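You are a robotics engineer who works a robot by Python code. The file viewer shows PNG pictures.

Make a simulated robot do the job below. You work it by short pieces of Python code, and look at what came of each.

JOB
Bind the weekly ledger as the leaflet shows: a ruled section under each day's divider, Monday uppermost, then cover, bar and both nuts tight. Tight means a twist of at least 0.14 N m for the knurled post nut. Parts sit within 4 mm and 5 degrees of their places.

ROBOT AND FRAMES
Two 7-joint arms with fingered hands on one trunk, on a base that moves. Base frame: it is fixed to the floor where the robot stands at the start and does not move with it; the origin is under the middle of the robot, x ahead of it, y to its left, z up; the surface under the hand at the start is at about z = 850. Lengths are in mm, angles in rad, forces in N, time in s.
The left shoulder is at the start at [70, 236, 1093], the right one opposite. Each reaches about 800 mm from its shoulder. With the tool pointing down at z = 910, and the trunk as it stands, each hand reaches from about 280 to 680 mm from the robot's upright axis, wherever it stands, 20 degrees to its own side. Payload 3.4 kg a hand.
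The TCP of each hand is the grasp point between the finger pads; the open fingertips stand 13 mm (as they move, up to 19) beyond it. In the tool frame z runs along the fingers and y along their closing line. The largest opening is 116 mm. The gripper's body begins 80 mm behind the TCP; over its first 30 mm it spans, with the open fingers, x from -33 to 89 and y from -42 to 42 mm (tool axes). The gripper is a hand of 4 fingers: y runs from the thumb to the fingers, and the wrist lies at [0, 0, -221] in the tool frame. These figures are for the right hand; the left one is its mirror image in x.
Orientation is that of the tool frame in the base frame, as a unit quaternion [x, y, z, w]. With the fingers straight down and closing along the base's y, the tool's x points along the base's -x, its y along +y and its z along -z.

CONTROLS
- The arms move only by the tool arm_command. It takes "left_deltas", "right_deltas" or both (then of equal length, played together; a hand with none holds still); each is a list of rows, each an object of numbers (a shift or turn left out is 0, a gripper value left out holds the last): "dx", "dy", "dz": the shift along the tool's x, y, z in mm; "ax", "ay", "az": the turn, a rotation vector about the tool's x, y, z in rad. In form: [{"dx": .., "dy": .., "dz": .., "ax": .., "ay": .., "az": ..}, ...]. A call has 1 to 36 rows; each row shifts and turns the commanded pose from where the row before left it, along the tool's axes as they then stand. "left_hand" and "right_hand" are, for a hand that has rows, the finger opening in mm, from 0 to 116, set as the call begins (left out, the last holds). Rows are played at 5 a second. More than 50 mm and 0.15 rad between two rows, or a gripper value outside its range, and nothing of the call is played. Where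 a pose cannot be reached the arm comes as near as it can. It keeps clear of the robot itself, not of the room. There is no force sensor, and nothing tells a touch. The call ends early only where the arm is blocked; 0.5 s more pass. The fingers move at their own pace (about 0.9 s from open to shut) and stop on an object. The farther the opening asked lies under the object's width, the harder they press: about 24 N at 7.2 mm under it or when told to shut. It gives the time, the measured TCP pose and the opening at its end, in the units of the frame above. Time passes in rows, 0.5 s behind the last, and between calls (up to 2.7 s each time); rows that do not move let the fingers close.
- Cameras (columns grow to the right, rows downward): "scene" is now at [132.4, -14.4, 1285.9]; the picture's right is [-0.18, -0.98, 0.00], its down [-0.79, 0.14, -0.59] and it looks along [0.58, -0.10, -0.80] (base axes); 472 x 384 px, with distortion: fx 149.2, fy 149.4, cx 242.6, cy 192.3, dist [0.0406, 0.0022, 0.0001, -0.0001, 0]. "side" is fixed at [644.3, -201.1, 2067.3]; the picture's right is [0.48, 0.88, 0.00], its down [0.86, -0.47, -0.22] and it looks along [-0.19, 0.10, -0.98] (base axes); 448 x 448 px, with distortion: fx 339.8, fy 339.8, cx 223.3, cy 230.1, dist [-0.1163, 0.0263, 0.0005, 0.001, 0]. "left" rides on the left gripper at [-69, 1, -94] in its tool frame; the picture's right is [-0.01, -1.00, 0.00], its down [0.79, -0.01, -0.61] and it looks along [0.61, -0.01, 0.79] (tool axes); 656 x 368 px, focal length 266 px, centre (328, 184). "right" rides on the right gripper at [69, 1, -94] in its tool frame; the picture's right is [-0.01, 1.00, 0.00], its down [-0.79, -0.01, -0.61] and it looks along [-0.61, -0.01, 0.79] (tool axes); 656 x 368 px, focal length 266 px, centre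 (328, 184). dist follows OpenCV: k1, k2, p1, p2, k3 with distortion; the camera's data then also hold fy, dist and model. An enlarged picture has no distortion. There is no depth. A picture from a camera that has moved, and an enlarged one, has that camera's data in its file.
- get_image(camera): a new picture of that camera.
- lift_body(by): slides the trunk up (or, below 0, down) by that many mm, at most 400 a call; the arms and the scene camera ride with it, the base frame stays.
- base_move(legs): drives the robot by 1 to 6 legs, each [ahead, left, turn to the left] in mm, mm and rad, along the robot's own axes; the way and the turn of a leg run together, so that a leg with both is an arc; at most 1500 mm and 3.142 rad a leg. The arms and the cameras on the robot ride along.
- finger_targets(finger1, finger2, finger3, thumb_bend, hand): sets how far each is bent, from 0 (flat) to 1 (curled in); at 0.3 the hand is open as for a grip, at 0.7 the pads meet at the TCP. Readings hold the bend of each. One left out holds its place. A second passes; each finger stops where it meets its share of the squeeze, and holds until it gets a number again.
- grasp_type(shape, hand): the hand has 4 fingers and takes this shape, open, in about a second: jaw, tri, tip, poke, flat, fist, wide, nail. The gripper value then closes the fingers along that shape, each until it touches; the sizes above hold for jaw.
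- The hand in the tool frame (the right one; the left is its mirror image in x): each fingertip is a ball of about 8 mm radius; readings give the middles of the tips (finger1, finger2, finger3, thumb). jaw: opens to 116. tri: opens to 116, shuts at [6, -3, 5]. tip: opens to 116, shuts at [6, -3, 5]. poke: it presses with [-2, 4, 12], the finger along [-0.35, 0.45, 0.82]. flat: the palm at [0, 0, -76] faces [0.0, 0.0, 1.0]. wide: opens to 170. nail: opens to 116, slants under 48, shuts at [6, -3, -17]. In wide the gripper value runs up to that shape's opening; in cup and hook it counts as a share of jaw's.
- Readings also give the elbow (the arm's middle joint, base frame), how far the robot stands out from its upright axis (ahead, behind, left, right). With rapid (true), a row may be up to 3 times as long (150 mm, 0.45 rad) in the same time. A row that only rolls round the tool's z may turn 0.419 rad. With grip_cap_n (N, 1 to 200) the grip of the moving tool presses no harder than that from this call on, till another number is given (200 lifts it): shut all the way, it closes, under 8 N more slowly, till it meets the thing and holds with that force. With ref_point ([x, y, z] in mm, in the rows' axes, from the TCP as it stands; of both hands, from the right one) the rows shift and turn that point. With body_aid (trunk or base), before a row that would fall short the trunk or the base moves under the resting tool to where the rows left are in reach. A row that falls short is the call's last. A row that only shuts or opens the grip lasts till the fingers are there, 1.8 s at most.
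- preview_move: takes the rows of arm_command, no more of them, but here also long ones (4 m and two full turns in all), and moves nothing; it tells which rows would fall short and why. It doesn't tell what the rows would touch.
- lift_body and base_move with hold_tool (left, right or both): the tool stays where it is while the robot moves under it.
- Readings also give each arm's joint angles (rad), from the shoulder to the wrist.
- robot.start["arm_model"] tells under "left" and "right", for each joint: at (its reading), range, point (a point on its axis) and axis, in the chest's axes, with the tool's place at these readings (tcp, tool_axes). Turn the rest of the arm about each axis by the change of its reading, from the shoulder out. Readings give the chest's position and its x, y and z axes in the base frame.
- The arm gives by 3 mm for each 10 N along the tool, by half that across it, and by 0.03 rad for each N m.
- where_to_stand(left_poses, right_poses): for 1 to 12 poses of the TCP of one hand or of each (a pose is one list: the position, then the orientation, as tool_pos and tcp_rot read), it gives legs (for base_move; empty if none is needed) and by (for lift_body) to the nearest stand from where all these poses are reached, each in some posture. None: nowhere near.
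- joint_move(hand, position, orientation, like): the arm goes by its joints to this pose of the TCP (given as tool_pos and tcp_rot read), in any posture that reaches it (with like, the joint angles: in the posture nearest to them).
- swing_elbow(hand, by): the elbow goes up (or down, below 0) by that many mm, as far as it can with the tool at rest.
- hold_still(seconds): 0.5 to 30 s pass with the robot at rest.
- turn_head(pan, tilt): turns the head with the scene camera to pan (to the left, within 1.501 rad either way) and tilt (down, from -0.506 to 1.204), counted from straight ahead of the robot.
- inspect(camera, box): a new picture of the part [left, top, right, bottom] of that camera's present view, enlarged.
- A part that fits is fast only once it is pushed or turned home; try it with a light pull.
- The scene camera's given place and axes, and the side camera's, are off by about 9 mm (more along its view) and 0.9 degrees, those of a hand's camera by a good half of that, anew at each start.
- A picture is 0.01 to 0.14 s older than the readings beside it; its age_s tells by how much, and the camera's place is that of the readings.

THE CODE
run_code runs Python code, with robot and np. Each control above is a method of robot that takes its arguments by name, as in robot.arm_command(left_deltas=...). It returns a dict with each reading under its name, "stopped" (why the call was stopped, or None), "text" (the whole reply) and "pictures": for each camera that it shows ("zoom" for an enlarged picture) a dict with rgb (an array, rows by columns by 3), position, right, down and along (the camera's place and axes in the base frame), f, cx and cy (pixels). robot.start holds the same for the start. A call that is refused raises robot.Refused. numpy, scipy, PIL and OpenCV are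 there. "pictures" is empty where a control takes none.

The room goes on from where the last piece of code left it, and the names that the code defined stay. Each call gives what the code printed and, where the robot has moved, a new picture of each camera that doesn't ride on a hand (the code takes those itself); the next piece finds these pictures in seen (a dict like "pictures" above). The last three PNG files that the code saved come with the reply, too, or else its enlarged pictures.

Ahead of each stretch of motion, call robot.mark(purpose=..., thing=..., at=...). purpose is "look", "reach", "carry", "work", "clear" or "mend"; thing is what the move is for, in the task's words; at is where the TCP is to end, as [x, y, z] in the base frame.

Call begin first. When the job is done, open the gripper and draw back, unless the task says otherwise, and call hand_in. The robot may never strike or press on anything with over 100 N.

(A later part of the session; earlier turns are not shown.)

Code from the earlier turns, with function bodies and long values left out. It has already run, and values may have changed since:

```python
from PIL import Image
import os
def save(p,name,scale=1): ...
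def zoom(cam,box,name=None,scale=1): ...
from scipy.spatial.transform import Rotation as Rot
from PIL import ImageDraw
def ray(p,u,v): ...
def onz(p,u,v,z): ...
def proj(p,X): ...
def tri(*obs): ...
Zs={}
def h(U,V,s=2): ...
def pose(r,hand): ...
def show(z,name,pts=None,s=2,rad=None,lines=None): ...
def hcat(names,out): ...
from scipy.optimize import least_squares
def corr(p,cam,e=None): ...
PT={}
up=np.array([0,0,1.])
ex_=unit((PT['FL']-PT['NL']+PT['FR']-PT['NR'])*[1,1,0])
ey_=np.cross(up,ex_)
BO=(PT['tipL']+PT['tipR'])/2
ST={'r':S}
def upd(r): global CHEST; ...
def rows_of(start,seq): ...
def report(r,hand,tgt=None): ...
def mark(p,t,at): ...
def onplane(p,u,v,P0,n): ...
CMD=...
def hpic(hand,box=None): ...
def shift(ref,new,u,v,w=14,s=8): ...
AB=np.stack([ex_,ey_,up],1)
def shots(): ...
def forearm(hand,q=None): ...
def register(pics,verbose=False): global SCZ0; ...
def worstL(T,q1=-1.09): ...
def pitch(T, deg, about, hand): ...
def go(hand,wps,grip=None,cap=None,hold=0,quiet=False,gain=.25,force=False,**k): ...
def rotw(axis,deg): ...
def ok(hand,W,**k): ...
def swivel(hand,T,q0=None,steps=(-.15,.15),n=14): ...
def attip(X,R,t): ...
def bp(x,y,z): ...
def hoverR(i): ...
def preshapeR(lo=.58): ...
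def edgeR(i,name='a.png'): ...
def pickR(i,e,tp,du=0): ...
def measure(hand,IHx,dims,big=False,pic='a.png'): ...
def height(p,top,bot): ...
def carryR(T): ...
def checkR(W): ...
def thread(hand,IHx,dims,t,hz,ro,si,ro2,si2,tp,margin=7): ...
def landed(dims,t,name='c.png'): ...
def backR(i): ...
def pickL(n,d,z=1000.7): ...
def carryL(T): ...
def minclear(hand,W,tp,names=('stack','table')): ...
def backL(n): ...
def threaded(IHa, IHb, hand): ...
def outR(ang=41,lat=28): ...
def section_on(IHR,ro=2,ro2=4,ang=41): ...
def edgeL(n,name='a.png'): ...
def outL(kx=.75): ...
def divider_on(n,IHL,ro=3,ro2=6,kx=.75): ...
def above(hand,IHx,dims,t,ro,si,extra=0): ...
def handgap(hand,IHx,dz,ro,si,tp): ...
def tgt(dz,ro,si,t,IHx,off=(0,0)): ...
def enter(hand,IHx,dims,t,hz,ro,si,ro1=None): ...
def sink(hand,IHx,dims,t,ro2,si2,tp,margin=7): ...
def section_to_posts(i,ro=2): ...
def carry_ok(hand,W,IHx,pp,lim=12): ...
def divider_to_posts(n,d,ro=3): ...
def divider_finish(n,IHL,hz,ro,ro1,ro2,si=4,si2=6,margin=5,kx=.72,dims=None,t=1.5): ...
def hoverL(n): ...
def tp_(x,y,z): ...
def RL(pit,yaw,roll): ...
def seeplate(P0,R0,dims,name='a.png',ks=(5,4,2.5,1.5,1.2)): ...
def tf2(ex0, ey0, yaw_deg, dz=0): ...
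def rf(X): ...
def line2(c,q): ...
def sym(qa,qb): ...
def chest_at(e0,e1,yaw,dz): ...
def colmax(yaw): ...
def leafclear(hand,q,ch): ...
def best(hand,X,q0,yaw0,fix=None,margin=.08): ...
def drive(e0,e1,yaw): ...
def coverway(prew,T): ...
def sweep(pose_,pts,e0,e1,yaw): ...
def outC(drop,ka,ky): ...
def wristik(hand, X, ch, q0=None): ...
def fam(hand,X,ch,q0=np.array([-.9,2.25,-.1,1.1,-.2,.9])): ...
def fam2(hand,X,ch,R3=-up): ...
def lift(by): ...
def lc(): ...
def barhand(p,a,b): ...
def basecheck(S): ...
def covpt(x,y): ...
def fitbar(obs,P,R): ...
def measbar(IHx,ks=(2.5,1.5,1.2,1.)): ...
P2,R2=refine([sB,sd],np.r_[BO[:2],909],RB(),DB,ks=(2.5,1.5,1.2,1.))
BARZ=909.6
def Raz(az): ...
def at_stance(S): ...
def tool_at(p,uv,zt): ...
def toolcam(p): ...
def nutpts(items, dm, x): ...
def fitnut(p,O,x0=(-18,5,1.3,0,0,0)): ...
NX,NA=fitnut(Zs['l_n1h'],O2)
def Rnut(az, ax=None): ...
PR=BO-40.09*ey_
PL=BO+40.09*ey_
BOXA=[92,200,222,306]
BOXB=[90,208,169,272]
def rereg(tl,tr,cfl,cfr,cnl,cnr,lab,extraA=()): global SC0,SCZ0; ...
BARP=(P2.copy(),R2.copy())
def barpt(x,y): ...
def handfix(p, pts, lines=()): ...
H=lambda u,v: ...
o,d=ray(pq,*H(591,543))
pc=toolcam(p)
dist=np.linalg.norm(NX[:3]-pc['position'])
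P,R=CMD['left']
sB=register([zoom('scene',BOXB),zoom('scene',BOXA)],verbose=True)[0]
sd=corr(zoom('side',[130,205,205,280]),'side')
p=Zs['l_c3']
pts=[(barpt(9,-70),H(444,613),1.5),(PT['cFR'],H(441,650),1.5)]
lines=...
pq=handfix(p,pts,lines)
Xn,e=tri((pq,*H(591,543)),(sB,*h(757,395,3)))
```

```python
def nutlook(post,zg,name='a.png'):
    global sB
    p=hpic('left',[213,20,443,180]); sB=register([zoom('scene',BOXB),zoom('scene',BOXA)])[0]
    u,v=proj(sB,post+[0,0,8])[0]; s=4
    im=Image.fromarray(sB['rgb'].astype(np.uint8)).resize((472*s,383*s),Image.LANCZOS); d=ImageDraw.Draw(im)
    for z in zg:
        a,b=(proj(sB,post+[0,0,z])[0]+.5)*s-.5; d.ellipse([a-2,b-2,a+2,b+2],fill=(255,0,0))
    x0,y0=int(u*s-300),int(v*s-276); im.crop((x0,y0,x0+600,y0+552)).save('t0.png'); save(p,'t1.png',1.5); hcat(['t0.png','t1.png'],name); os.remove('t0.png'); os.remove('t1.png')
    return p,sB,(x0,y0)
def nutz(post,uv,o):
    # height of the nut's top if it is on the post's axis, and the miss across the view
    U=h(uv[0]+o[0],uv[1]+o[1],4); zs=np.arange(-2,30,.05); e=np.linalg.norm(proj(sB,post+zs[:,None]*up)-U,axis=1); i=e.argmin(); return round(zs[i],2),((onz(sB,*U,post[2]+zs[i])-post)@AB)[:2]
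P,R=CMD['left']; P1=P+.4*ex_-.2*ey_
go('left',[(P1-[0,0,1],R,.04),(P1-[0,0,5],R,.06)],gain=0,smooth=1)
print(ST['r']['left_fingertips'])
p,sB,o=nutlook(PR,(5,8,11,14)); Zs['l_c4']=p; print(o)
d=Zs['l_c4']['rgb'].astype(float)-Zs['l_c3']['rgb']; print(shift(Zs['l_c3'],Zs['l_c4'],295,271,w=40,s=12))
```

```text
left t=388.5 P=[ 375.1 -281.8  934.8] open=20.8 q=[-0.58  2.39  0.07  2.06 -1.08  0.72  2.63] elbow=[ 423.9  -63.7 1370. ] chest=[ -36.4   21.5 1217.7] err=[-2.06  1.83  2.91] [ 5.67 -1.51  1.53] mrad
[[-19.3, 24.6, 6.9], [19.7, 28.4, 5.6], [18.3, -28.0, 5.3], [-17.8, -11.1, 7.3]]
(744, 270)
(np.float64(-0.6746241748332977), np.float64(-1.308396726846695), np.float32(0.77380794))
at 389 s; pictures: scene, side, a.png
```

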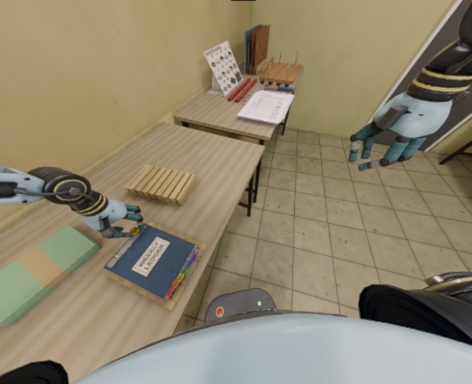

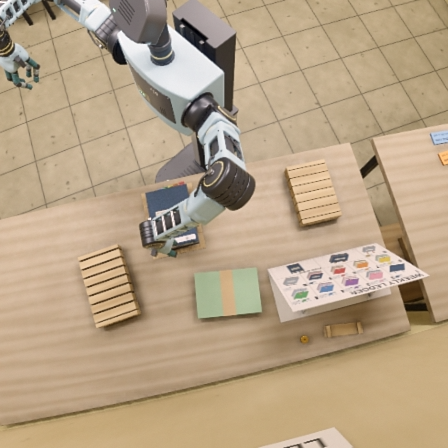

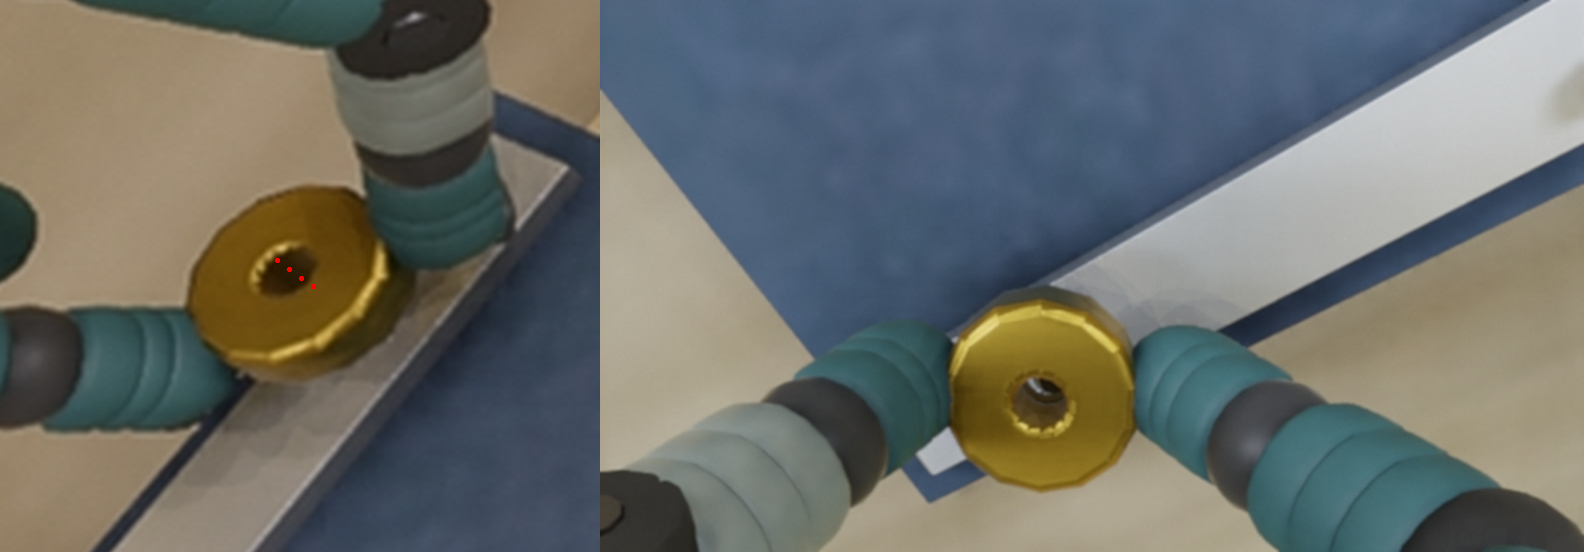

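```python
p=hpic('left',[235,80,425,187]); save(p,'a.png',2); Zs['l_c5']=p
p2=hpic('left',[283,115,343,160]); save(p2,'b.png',2); Zs['l_c6']=p2
```

```text
at 389 s; pictures: a.png, b.png
```

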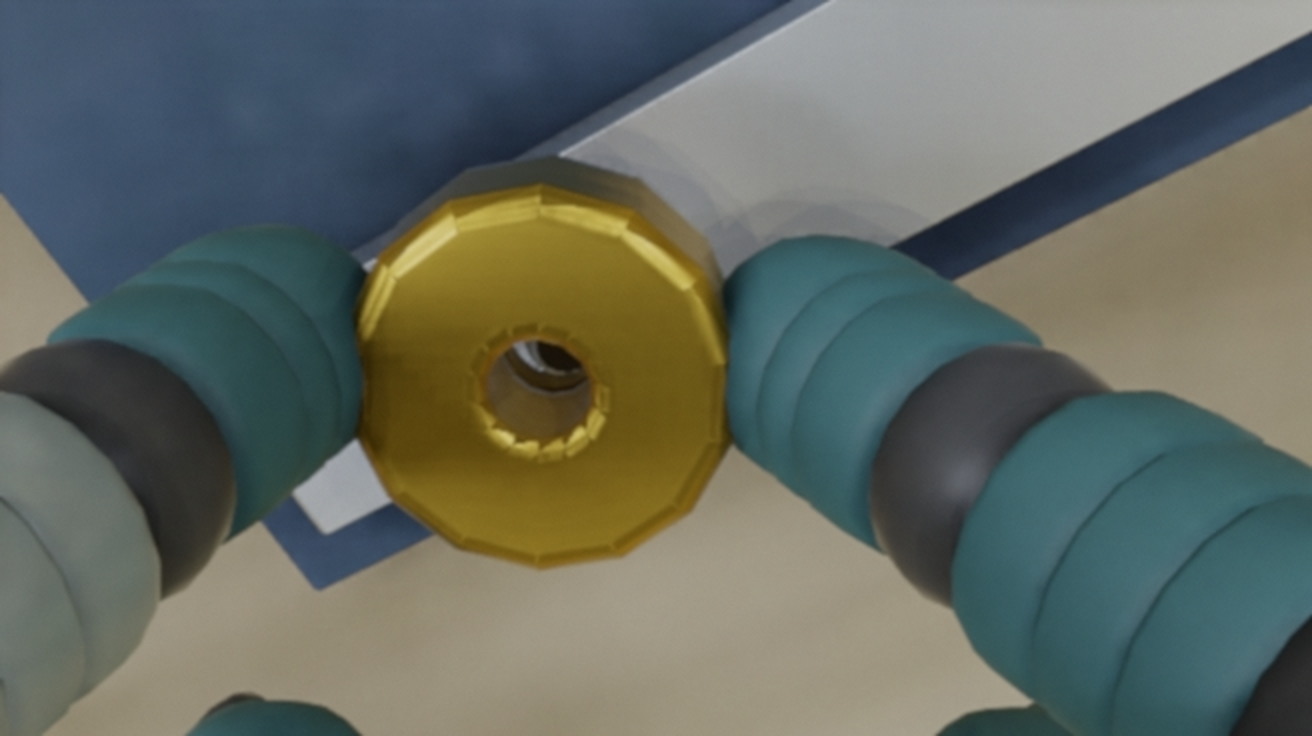

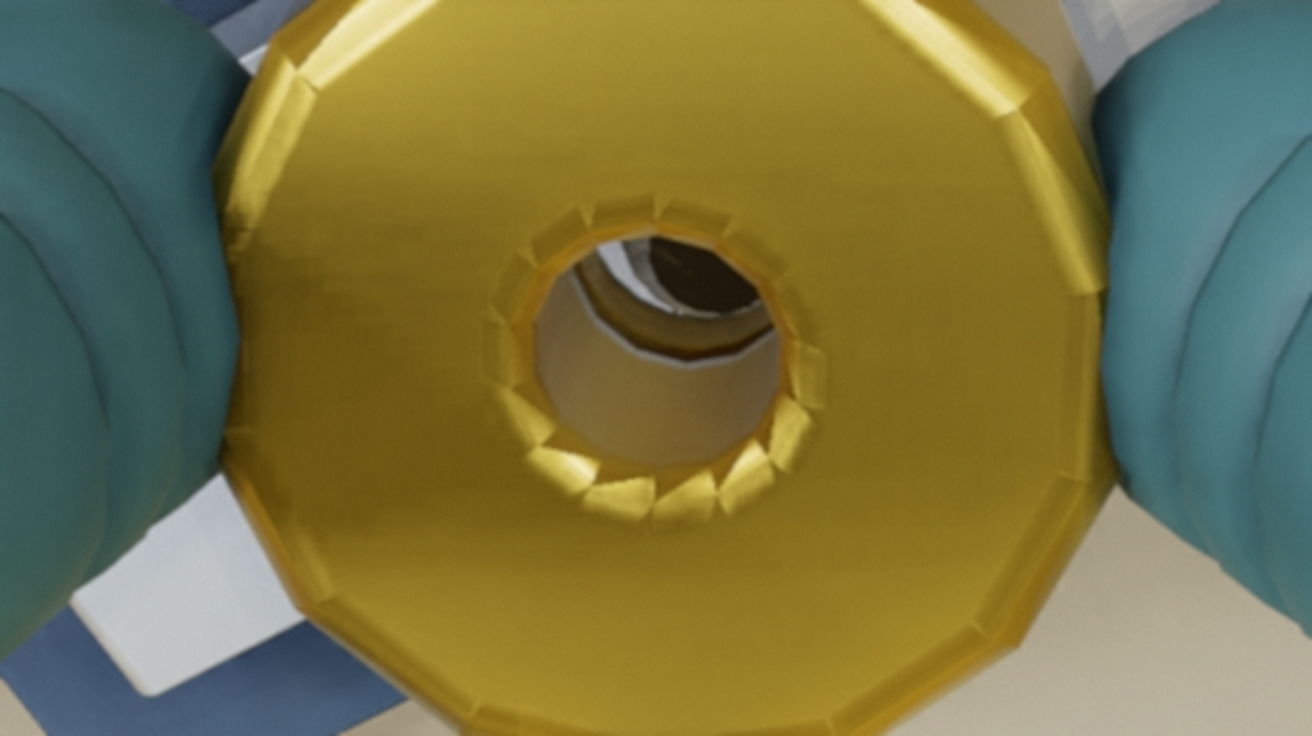

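```python
O3={('o',0):(541,184),('o',1):(637,211),('o',2):(703,275),('o',4):(729,445),('o',5):(690,513),('o',6):(622,556),('o',7):(541,569),('o',8):(460,548),('o',9):(394,503),('o',12):(378,265),('o',13):(448,203),
    ('b',0):(553,155),('b',1):(640,178),('b',13):(464,172),('i',0):(539,220),('i',1):(626,240),('i',2):(688,291),('i',13):(455,233),('i',12):(391,279),('i',3):(722,364)}
NX3,NA3=fitnut(Zs['l_c5'],O3)
pc=toolcam(Zs['l_c6'])
def ring(x,rad,z,n=40): a=np.linspace(0,2*np.pi,n); return Rot.from_rotvec(x[3:6]).apply(np.stack([rad*np.cos(a),rad*np.sin(a),z+0*a],1))+x[:3]
bot=NX3[:3]+14*NA3; print('bottom centre',bot,(proj(pc,bot)[0]+.5)*2-.5)
tip=onplane(pc,*H(722,245),bot,np.array([0,0,1.])); print('post tip in tool',tip,'offset',tip-bot, 'old bottom',NX[:3]+14*NA)
show(pc,'a.png',None,s=2,lines=[ring(NX3,3.4,z) for z in (1,10.2,14)]+[ring(np.r_[tip,0,0,0],2.2,0),ring(np.r_[tip,0,0,0],3,.8)])
p=Zs['l_c5']
pts=[(barpt(9,-70),H(326,534),2),(PT['cFR'],H(320,591),2)]
lines=[(barpt(-9,-70),barpt(-9,70),H(*uv),1.5) for uv in [(562,153),(830,0)]]+[(barpt(9,-70),barpt(9,70),H(*uv),1.5) for uv in [(890,247),(1311,31)]]+[(PT['cFR'],covpt(-60,-77.25),H(*uv),2) for uv in [(0,192),(90,304)]]
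pq=handfix(p,pts,lines); pc5=toolcam(p)
tp=(PR-pq['position'])@np.stack([pq['right'],pq['down'],pq['along']],1)@np.stack([pc5['right'],pc5['down'],pc5['along']],0)+pc5['position']; print('post tip by landmarks',tp,(proj(pc,tp)[0]+.5)*2-.5)
```

```text
top centre [-16.09   8.61   3.15] axis tilt x,y deg [ 6.41 -1.83] spin 1.5 rms 1.27
bottom centre [-14.52   8.16  17.05] [693.78 209.23]
post tip in tool [-13.34   7.33  17.05] offset [ 1.18 -0.83  0.  ] old bottom [-15.37   8.01  18.03]
hand cam fix [ 0.85 -1.69 -2.58  0.06  1.6  -0.28] res [ 0.3  0.5 -0.2  0.7  0.6  0.4 -0.2 -0.2 -0.5 -0.1]
post tip by landmarks [-14.67   7.16  14.78] [724.01 238.14]
at 389 s; pictures: a.png
```

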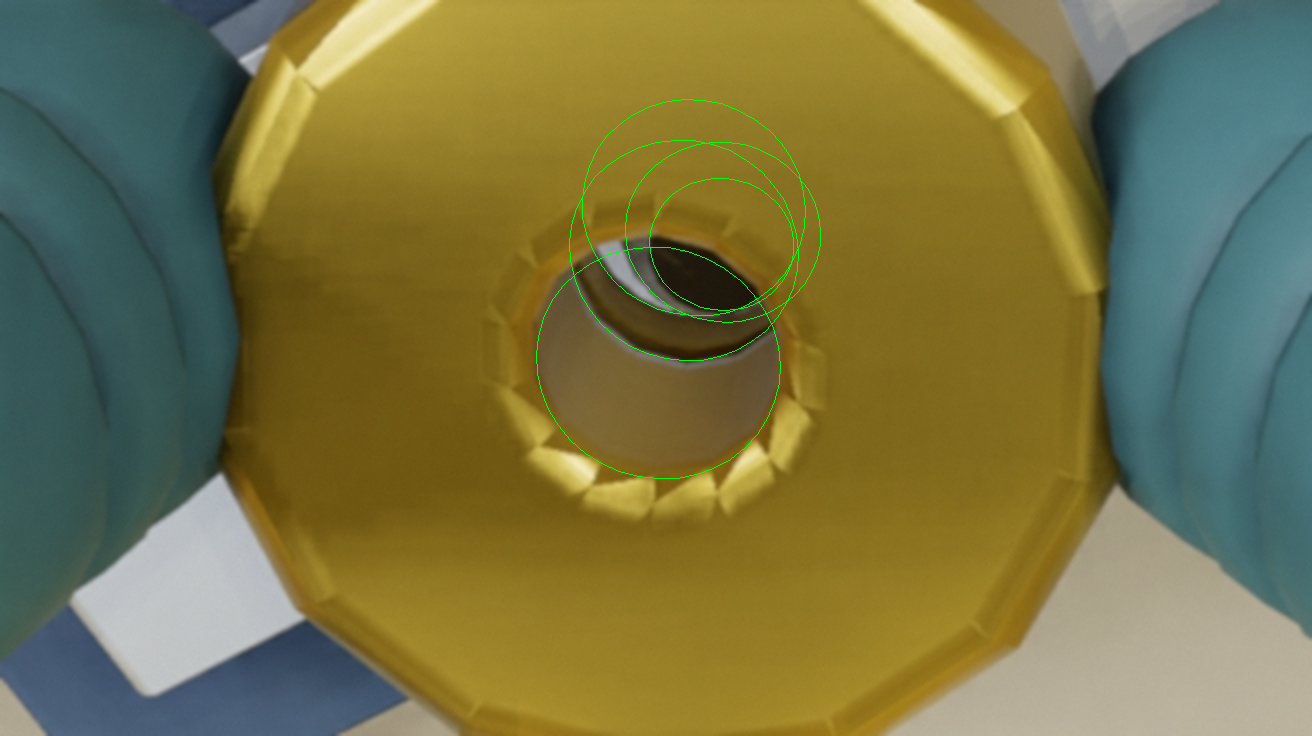

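```python
P,R=CMD['left']
mark('mend','knurled post nut (front)',P)
go('left',[(P+[0,0,3],R,.06),(P+[0,0,3.3]+R@np.array([1.4,-.8,0]),R,.04)],gain=0,smooth=1)
p=hpic('left',[235,80,425,187]); save(p,'a.png',2); Zs['l_c7']=p
p2=hpic('left',[283,115,343,160]); save(p2,'b.png',2); Zs['l_c8']=p2
```

```text
left t=389.7 P=[ 377.3 -282.8  935.8] open=21.1 q=[-0.58  2.34  0.1   2.06 -1.13  0.77  2.65] elbow=[ 431.8  -57.6 1363. ] chest=[ -35.9   21.  1217.4] err=[-1.41  1.28  0.64] [ 5.67 -1.51  1.53] mrad
at 390 s; pictures: scene, side, a.png, b.png
```

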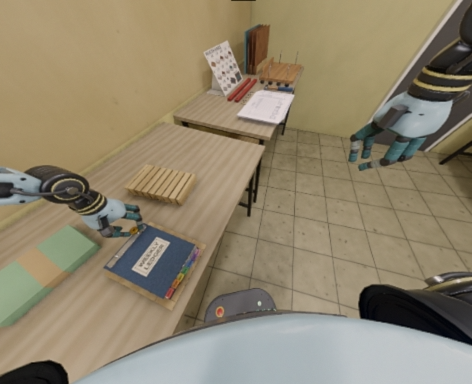

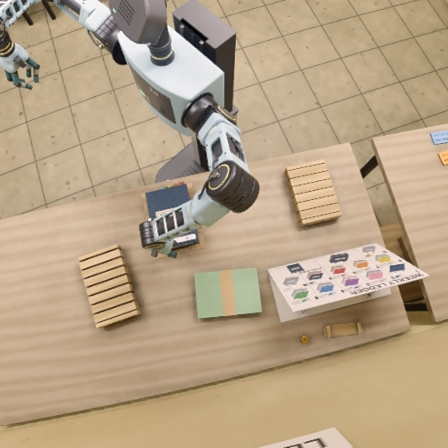

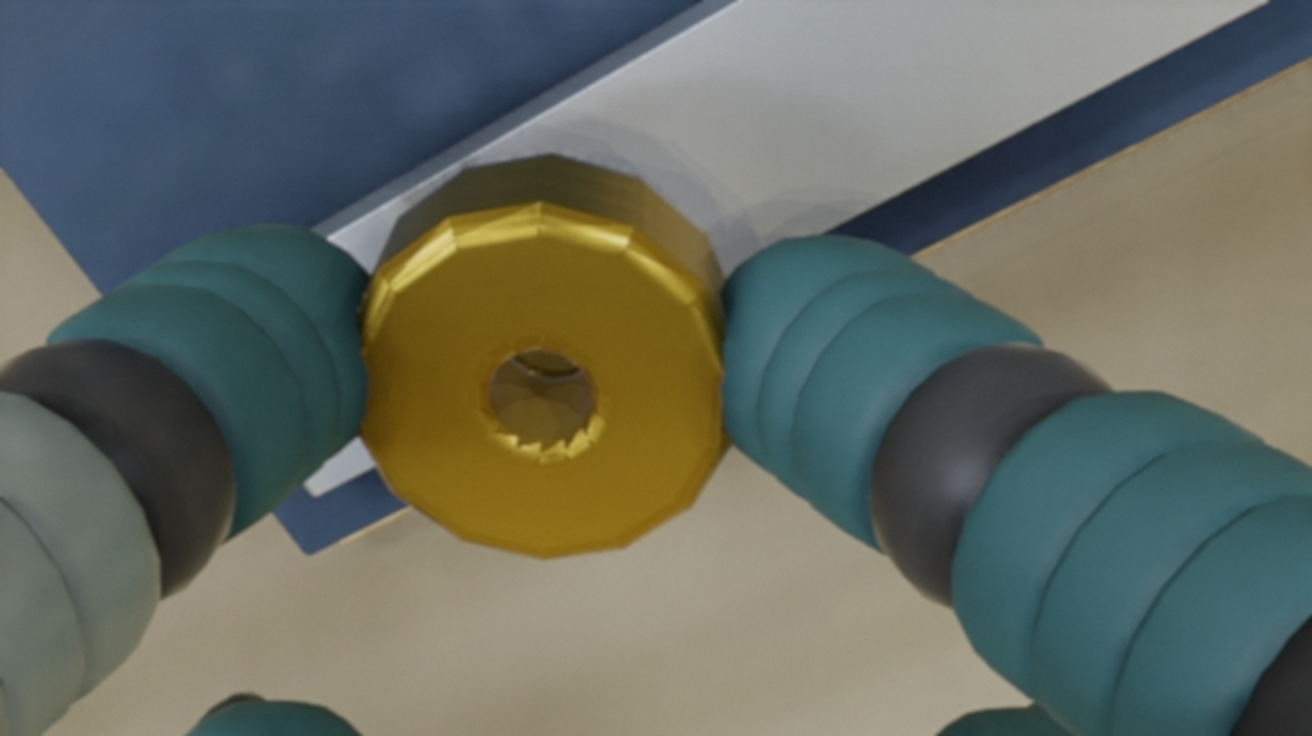

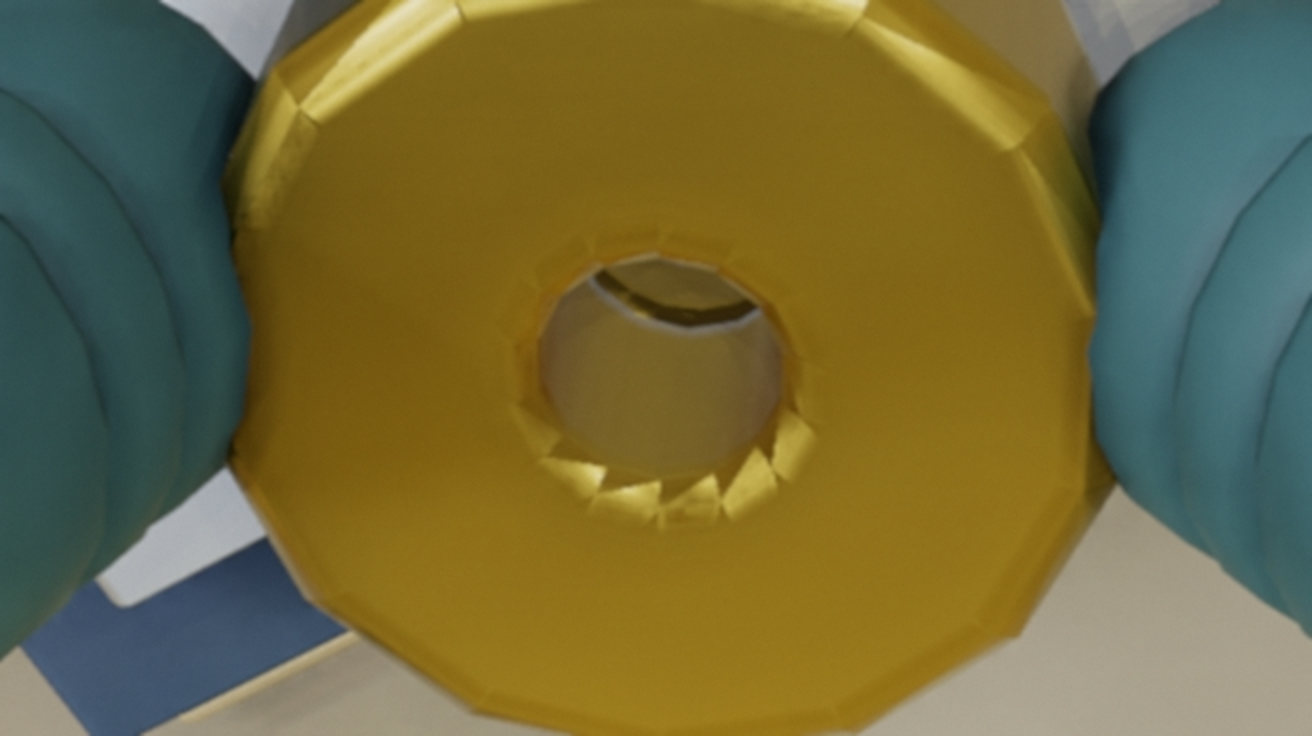

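```python
def post_in_tool(p,pts,lines,post):
    pq=handfix(p,pts,lines); pc=toolcam(p)
    return (post-pq['position'])@np.stack([pq['right'],pq['down'],pq['along']],1)@np.stack([pc['right'],pc['down'],pc['along']],0)+pc['position']
CAM0=toolcam(Zs['l_c7'])['position']
def rescale(X,k=(1-2.2/121)): return CAM0+(X-CAM0)*k
O4={('o',0):(541,201),('o',1):(635,226),('o',4):(729,445),('o',5):(692,506),('o',6):(623,547),('o',7):(545,558),('o',8):(464,540),('o',9):(398,497),('o',13):(449,218),
    ('b',0):(553,153),('b',1):(640,176),('b',2):(706,230),('b',13):(464,170),('b',12):(398,222),('i',0):(539,234),('i',1):(626,253),('i',2):(689,303),('i',13):(455,247),('i',12):(391,293)}
NX4,NA4=fitnut(Zs['l_c7'],O4); bot=rescale(NX4[:3]+14*NA4); print('top',rescale(NX4[:3]),'bottom',bot)
p=Zs['l_c7']
pts=[(barpt(9,-70),H(315,497),2),(PT['cFR'],H(309,555),2)]
lines=[(barpt(-9,-70),barpt(-9,70),H(*uv),1.5) for uv in [(328,237),(740,0)]]+[(barpt(9,-70),barpt(9,70),H(*uv),1.5) for uv in [(831,231),(1270,0)]]+[(PT['cFR'],covpt(-60,-77.25),H(*uv),2) for uv in [(0,168),(100,293)]]
tp=post_in_tool(p,pts,lines,PR); print('post tip',tp,'miss',tp-bot-NA4*((tp-bot)[2]))
```

```text
top centre [-15.1    8.56   4.22] axis tilt x,y deg [-0.23 -1.83] spin 1.3 rms 0.95
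top [-16.14   8.43   2.24] bottom [-16.2    7.99  15.98]
hand cam fix [ 1.2  -1.66 -1.4  -0.11  1.85 -0.49] res [ 0.2  0.4 -0.2  0.9  0.1  0.5  0.4 -0.2 -0.6 -0.1]
post tip [-16.8    8.23  17.17] miss [-0.6   0.27  0.  ]
at 390 s; pictures: none, as the robot has not moved
```

```python
P,R=CMD['left']
mark('carry','knurled post nut (front)',P-[0,0,4])
go('left',[(P-[0,0,3.5]+R@np.array([-.4,.25,0]),R,.06)],gain=0,smooth=1)
p=hpic('left',[235,80,425,187]); save(p,'a.png',2); Zs['l_c9']=p
p2=hpic('left',[283,115,343,160]); save(p2,'b.png',2); Zs['l_c10']=p2
```

```text
left t=391.0 P=[ 377.3 -282.   932.4] open=21.1 q=[-0.59  2.35  0.1   2.06 -1.13  0.75  2.66] elbow=[ 430.1  -56.2 1362.4] chest=[ -33.9   21.1 1217.6] err=[-0.95  1.97  0.73] [ 5.67 -1.51  1.53] mrad
at 391 s; pictures: scene, side, a.png, b.png
```

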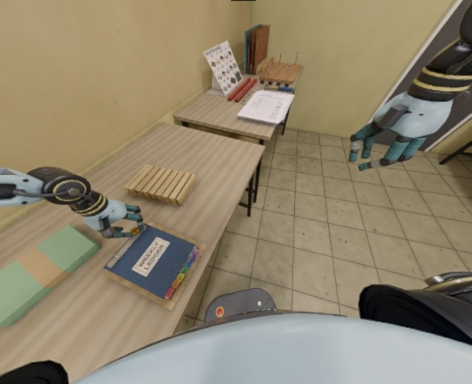

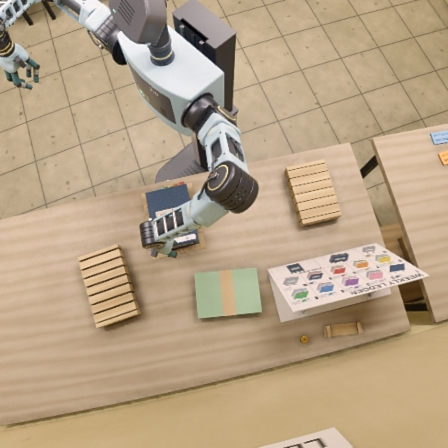

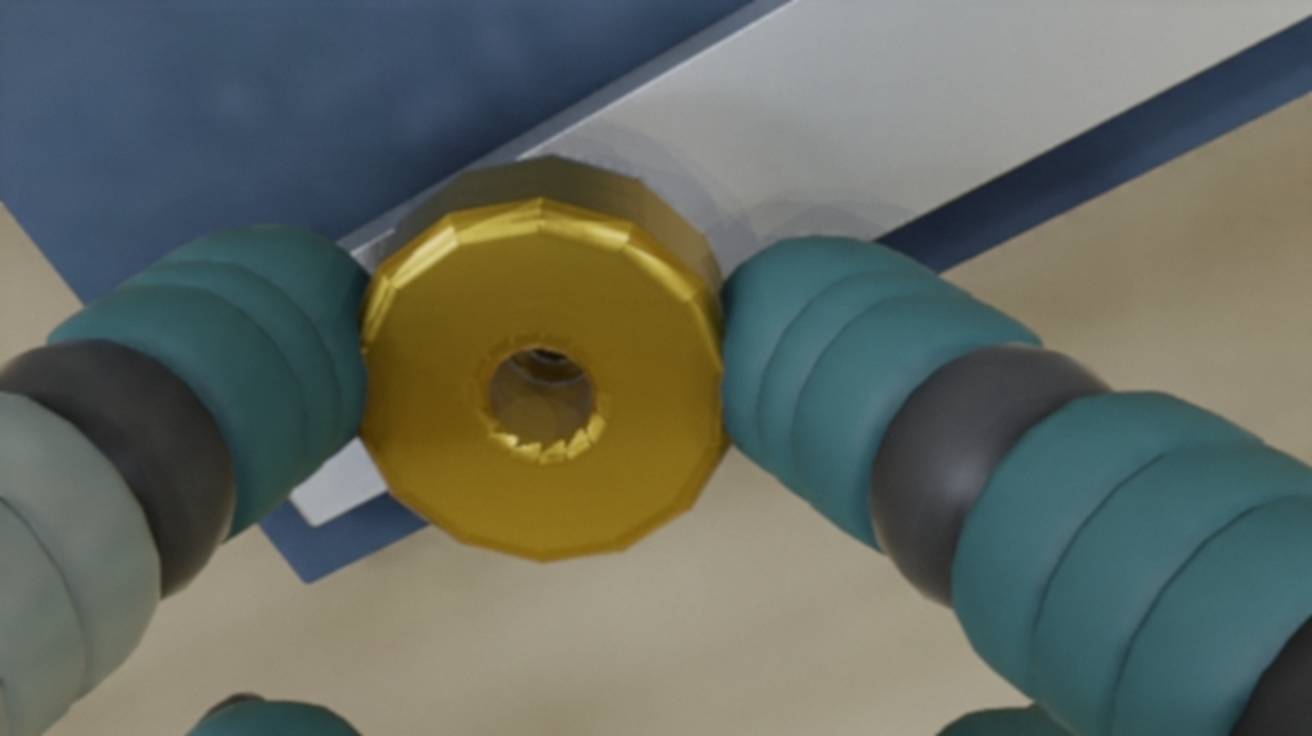

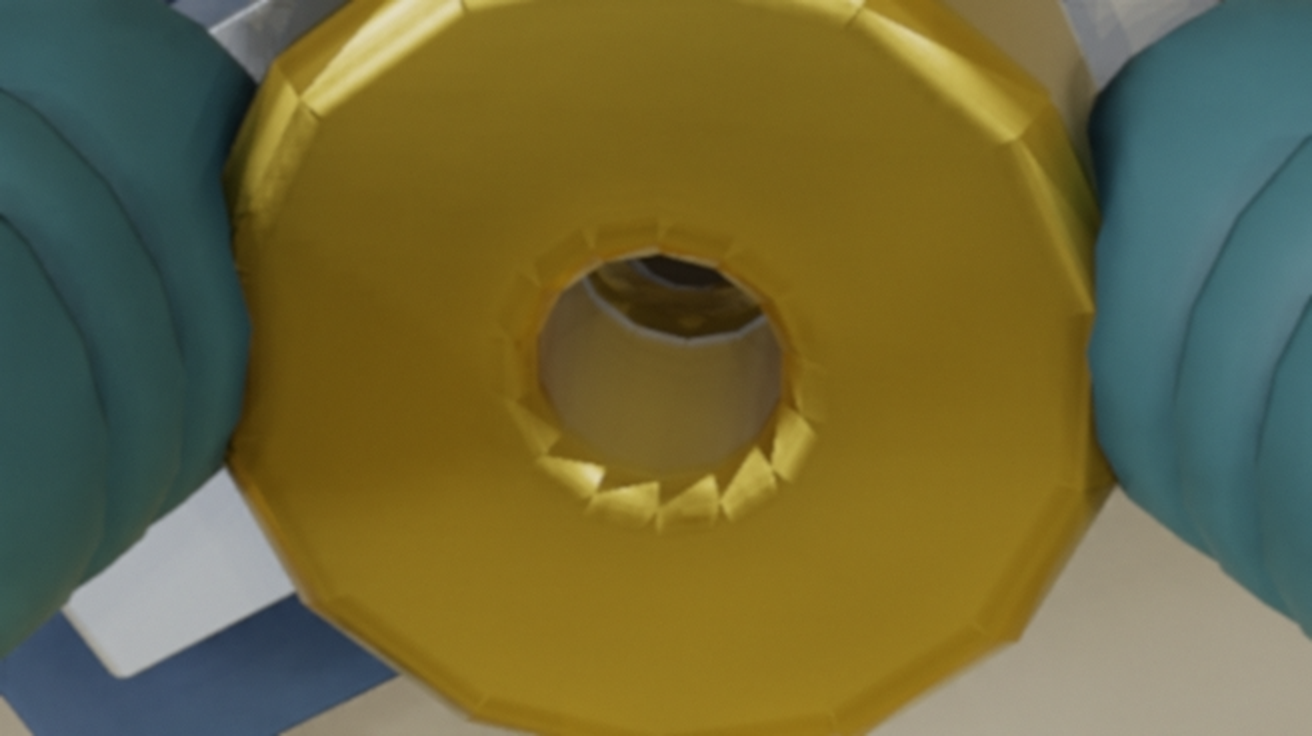

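```python
NUT=np.array([-16.9,7.3,2.3])
def turnrows(deg,dz,step=.145,centre=None,shift_=(0,0,0)):
    P,R=CMD['left']; c=P+R@NUT if centre is None else centre; a=np.radians(abs(deg))
    n=int(np.ceil(a/step+1)); w=np.ones(n); w[0]=w[-1]=.5; s=np.cumsum(w)/w.sum()
    return [(c+rotw(up,-deg*k)@(P-c)+(np.array([0,0,dz])+shift_)*k,rotw(up,-deg*k)@R) for k in s]
def play(seq,**kw):
    rows=rows_of(CMD['left'],seq)
    for i in range(0,len(rows),36):
        t=robot.preview_move(left_deltas=rows[i:i+36])['text']
        if 'every row is in reach' not in t: raise RuntimeError(t)
        r=upd(robot.arm_command(left_deltas=rows[i:i+36],**kw))
        if r['stopped']: break
    report(r,'left',seq[-1]); print(r['left_fingertips'],r['left_bend'])
    if r['stopped']: CMD['left']=pose(r,'left'); raise RuntimeError(r['text'][:300])
    CMD['left']=seq[-1]; return r
p,sB,o=nutlook(PR,(5,8,11,14),'a.png')
seq=turnrows(90,-2); mark('work','knurled post nut (right post)',seq[-1][0]); play(seq)
p,sB,o2=nutlook(PR,(5,8,11,14),'b.png')
p=hpic('left',[235,80,425,187]); save(p,'c.png',2); Zs['l_t1']=p
```

```text
left t=393.9 P=[ 354.1 -292.1  929.8] open=21.1 q=[-0.75  2.25  0.34  2.04 -1.27  0.93  1.24] elbow=[ 448.7  -65.  1331.3] chest=[ -34.4   20.8 1217.5] err=[-0.1   1.98  0.13] [-6.31  1.66  0.81] mrad
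[[-19.3, 24.6, 6.9], [19.7, 28.4, 5.6], [18.3, -28.0, 5.3], [-17.8, -11.1, 7.3]] [0.58, 0.56, 0.56, 0.7]
at 394 s; pictures: scene, side, a.png, b.png, c.png
```

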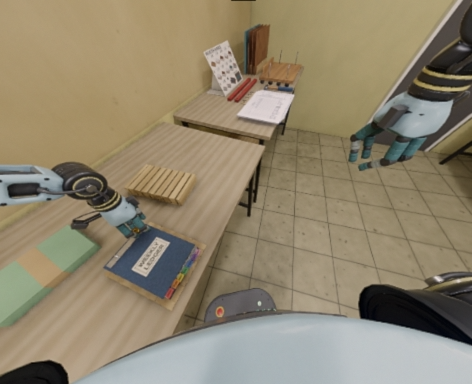

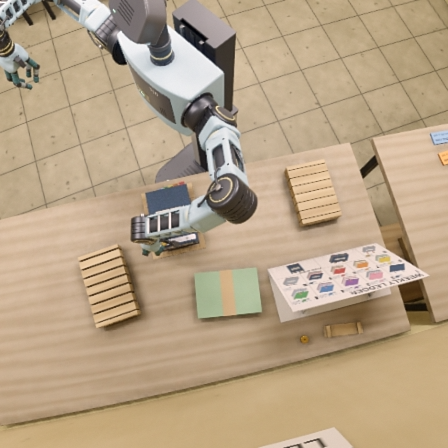

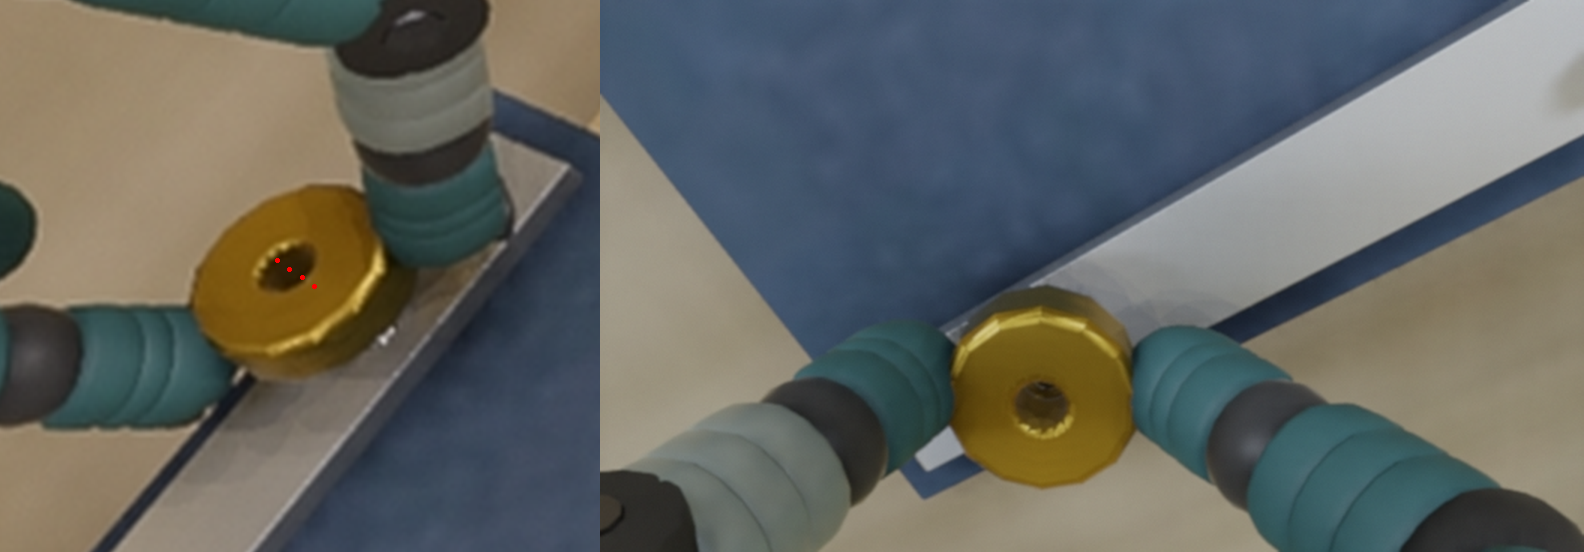

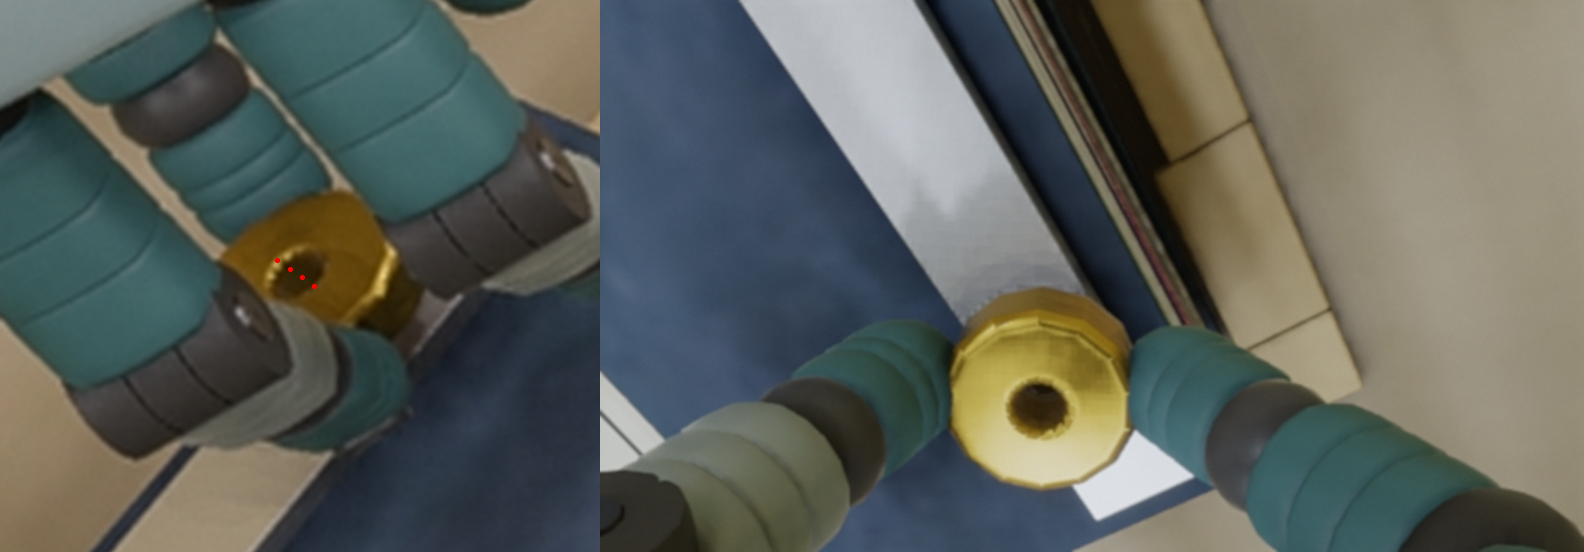

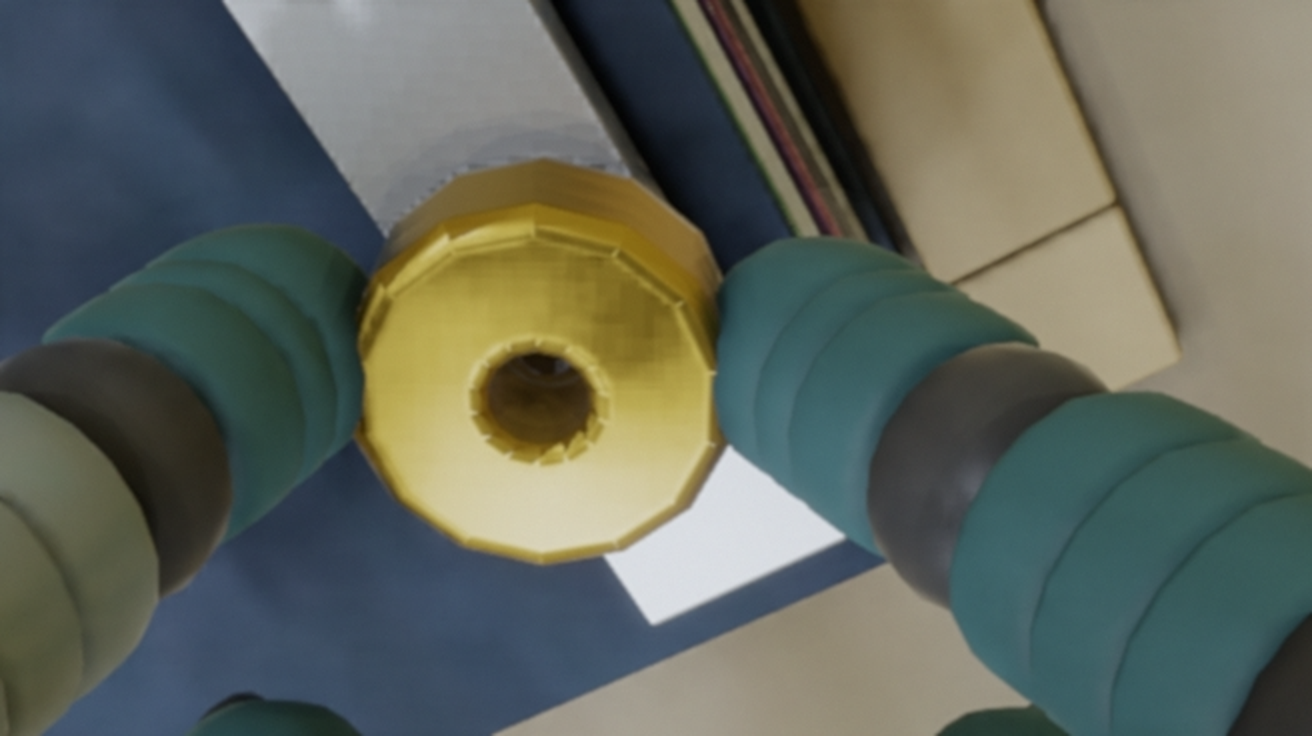

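```python
print(nutz(PR,(296,273),o2))
seq=turnrows(90,-2); mark('work','knurled post nut (right post)',seq[-1][0]); play(seq)
p,sB,o2=nutlook(PR,(5,8,11,14),'b.png')
p=hpic('left',[235,80,425,187]); save(p,'c.png',2); Zs['l_t2']=p
```

```text
(np.float64(9.6), array([ 0.01, -0.05]))
left t=396.8 P=[ 343.6 -267.3  928. ] open=21.0 q=[-0.74  2.14  0.38  2.18 -1.47  1.01 -0.17] elbow=[ 457.5  -42.2 1316.7] chest=[ -35.5   20.8 1217.8] err=[-0.48  2.73  0.33] [-5.32 -2.92 -2.97] mrad
[[-19.3, 24.6, 6.9], [19.7, 28.4, 5.6], [18.3, -28.0, 5.3], [-18.8, -10.9, 7.0]] [0.58, 0.56, 0.56, 0.7]
at 397 s; pictures: scene, side, b.png, c.png
```

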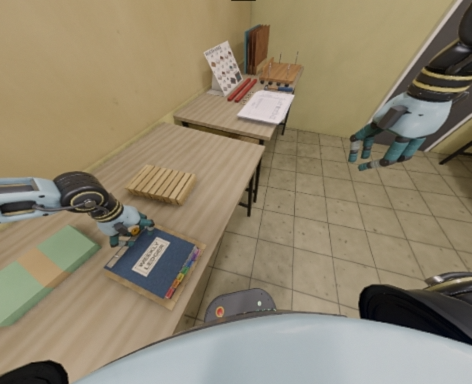

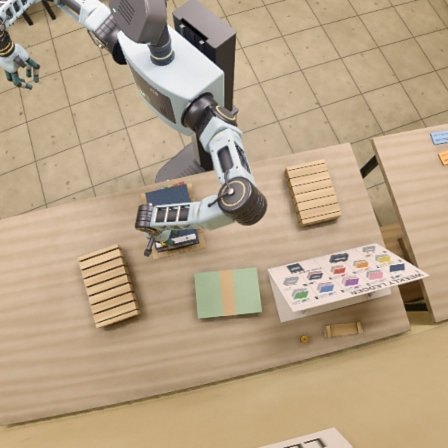

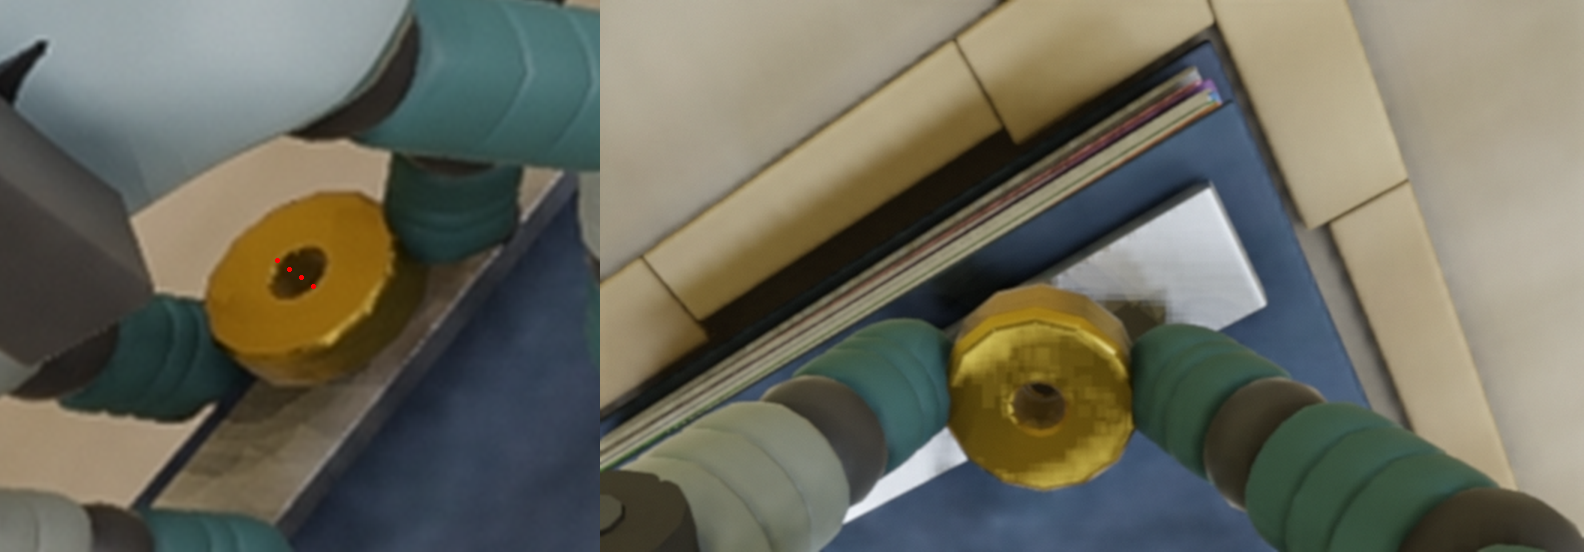

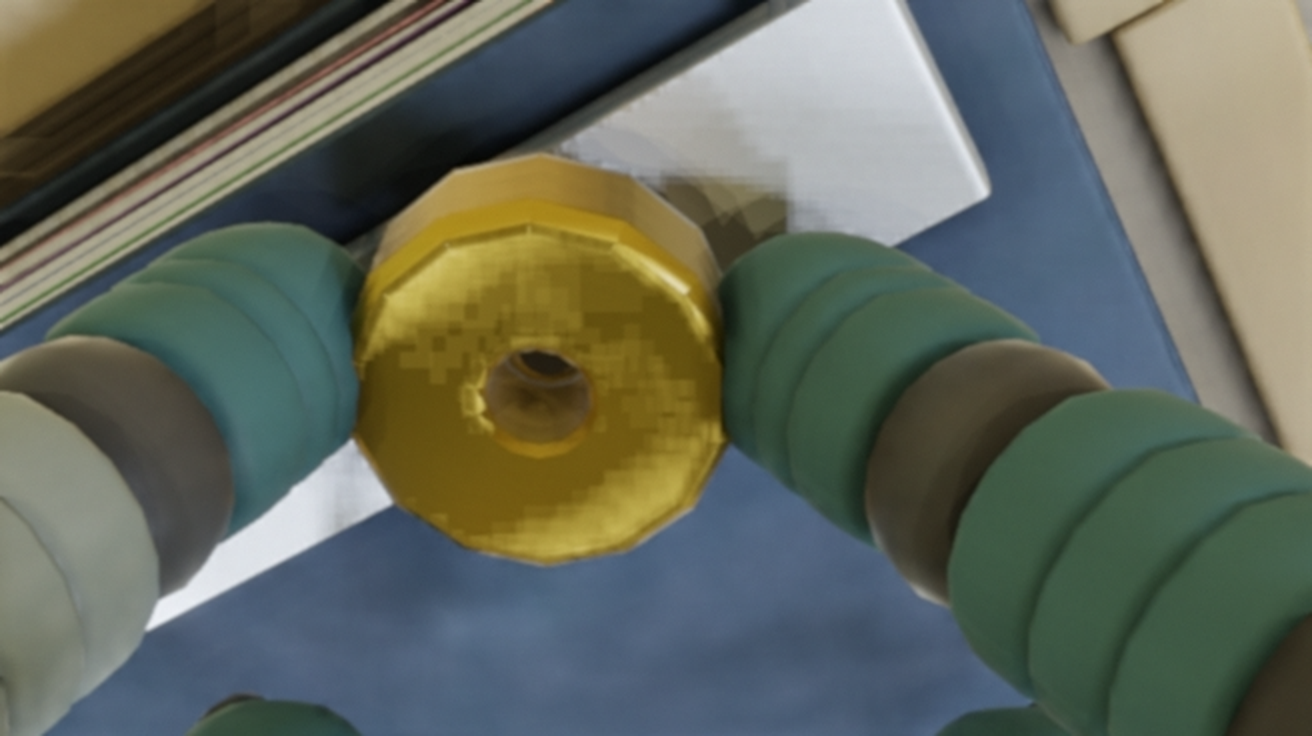

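```python
print(nutz(PR,(297.5,272.5),o2)); Zs['sc_t2']=sB
seq=turnrows(150,-.4); mark('work','knurled post nut (right post)',seq[-1][0]); play(seq)
p,sB,o2=nutlook(PR,(5,8,11,14),'b.png'); Zs['sc_t3']=sB
p=hpic('left',[235,80,425,187]); save(p,'c.png',2); Zs['l_t3']=p
```

```text
(np.float64(9.3), array([ 0.02, -0.21]))
left t=401.4 P=[ 379.  -271.1  928.5] open=21.0 q=[-0.68  1.98  0.32  2.11 -1.49  1.03 -2.96] elbow=[ 473.7   -8.2 1292.8] chest=[ -34.2   19.8 1219.1] err=[-0.45  3.39  1.23] [-6.35 -0.52 -2.29] mrad
[[-18.4, 25.6, 7.0], [19.7, 28.4, 5.6], [18.3, -28.0, 5.3], [-19.0, -10.6, 5.8]] [0.57, 0.56, 0.56, 0.7]
at 401 s; pictures: scene, side, b.png, c.png
```

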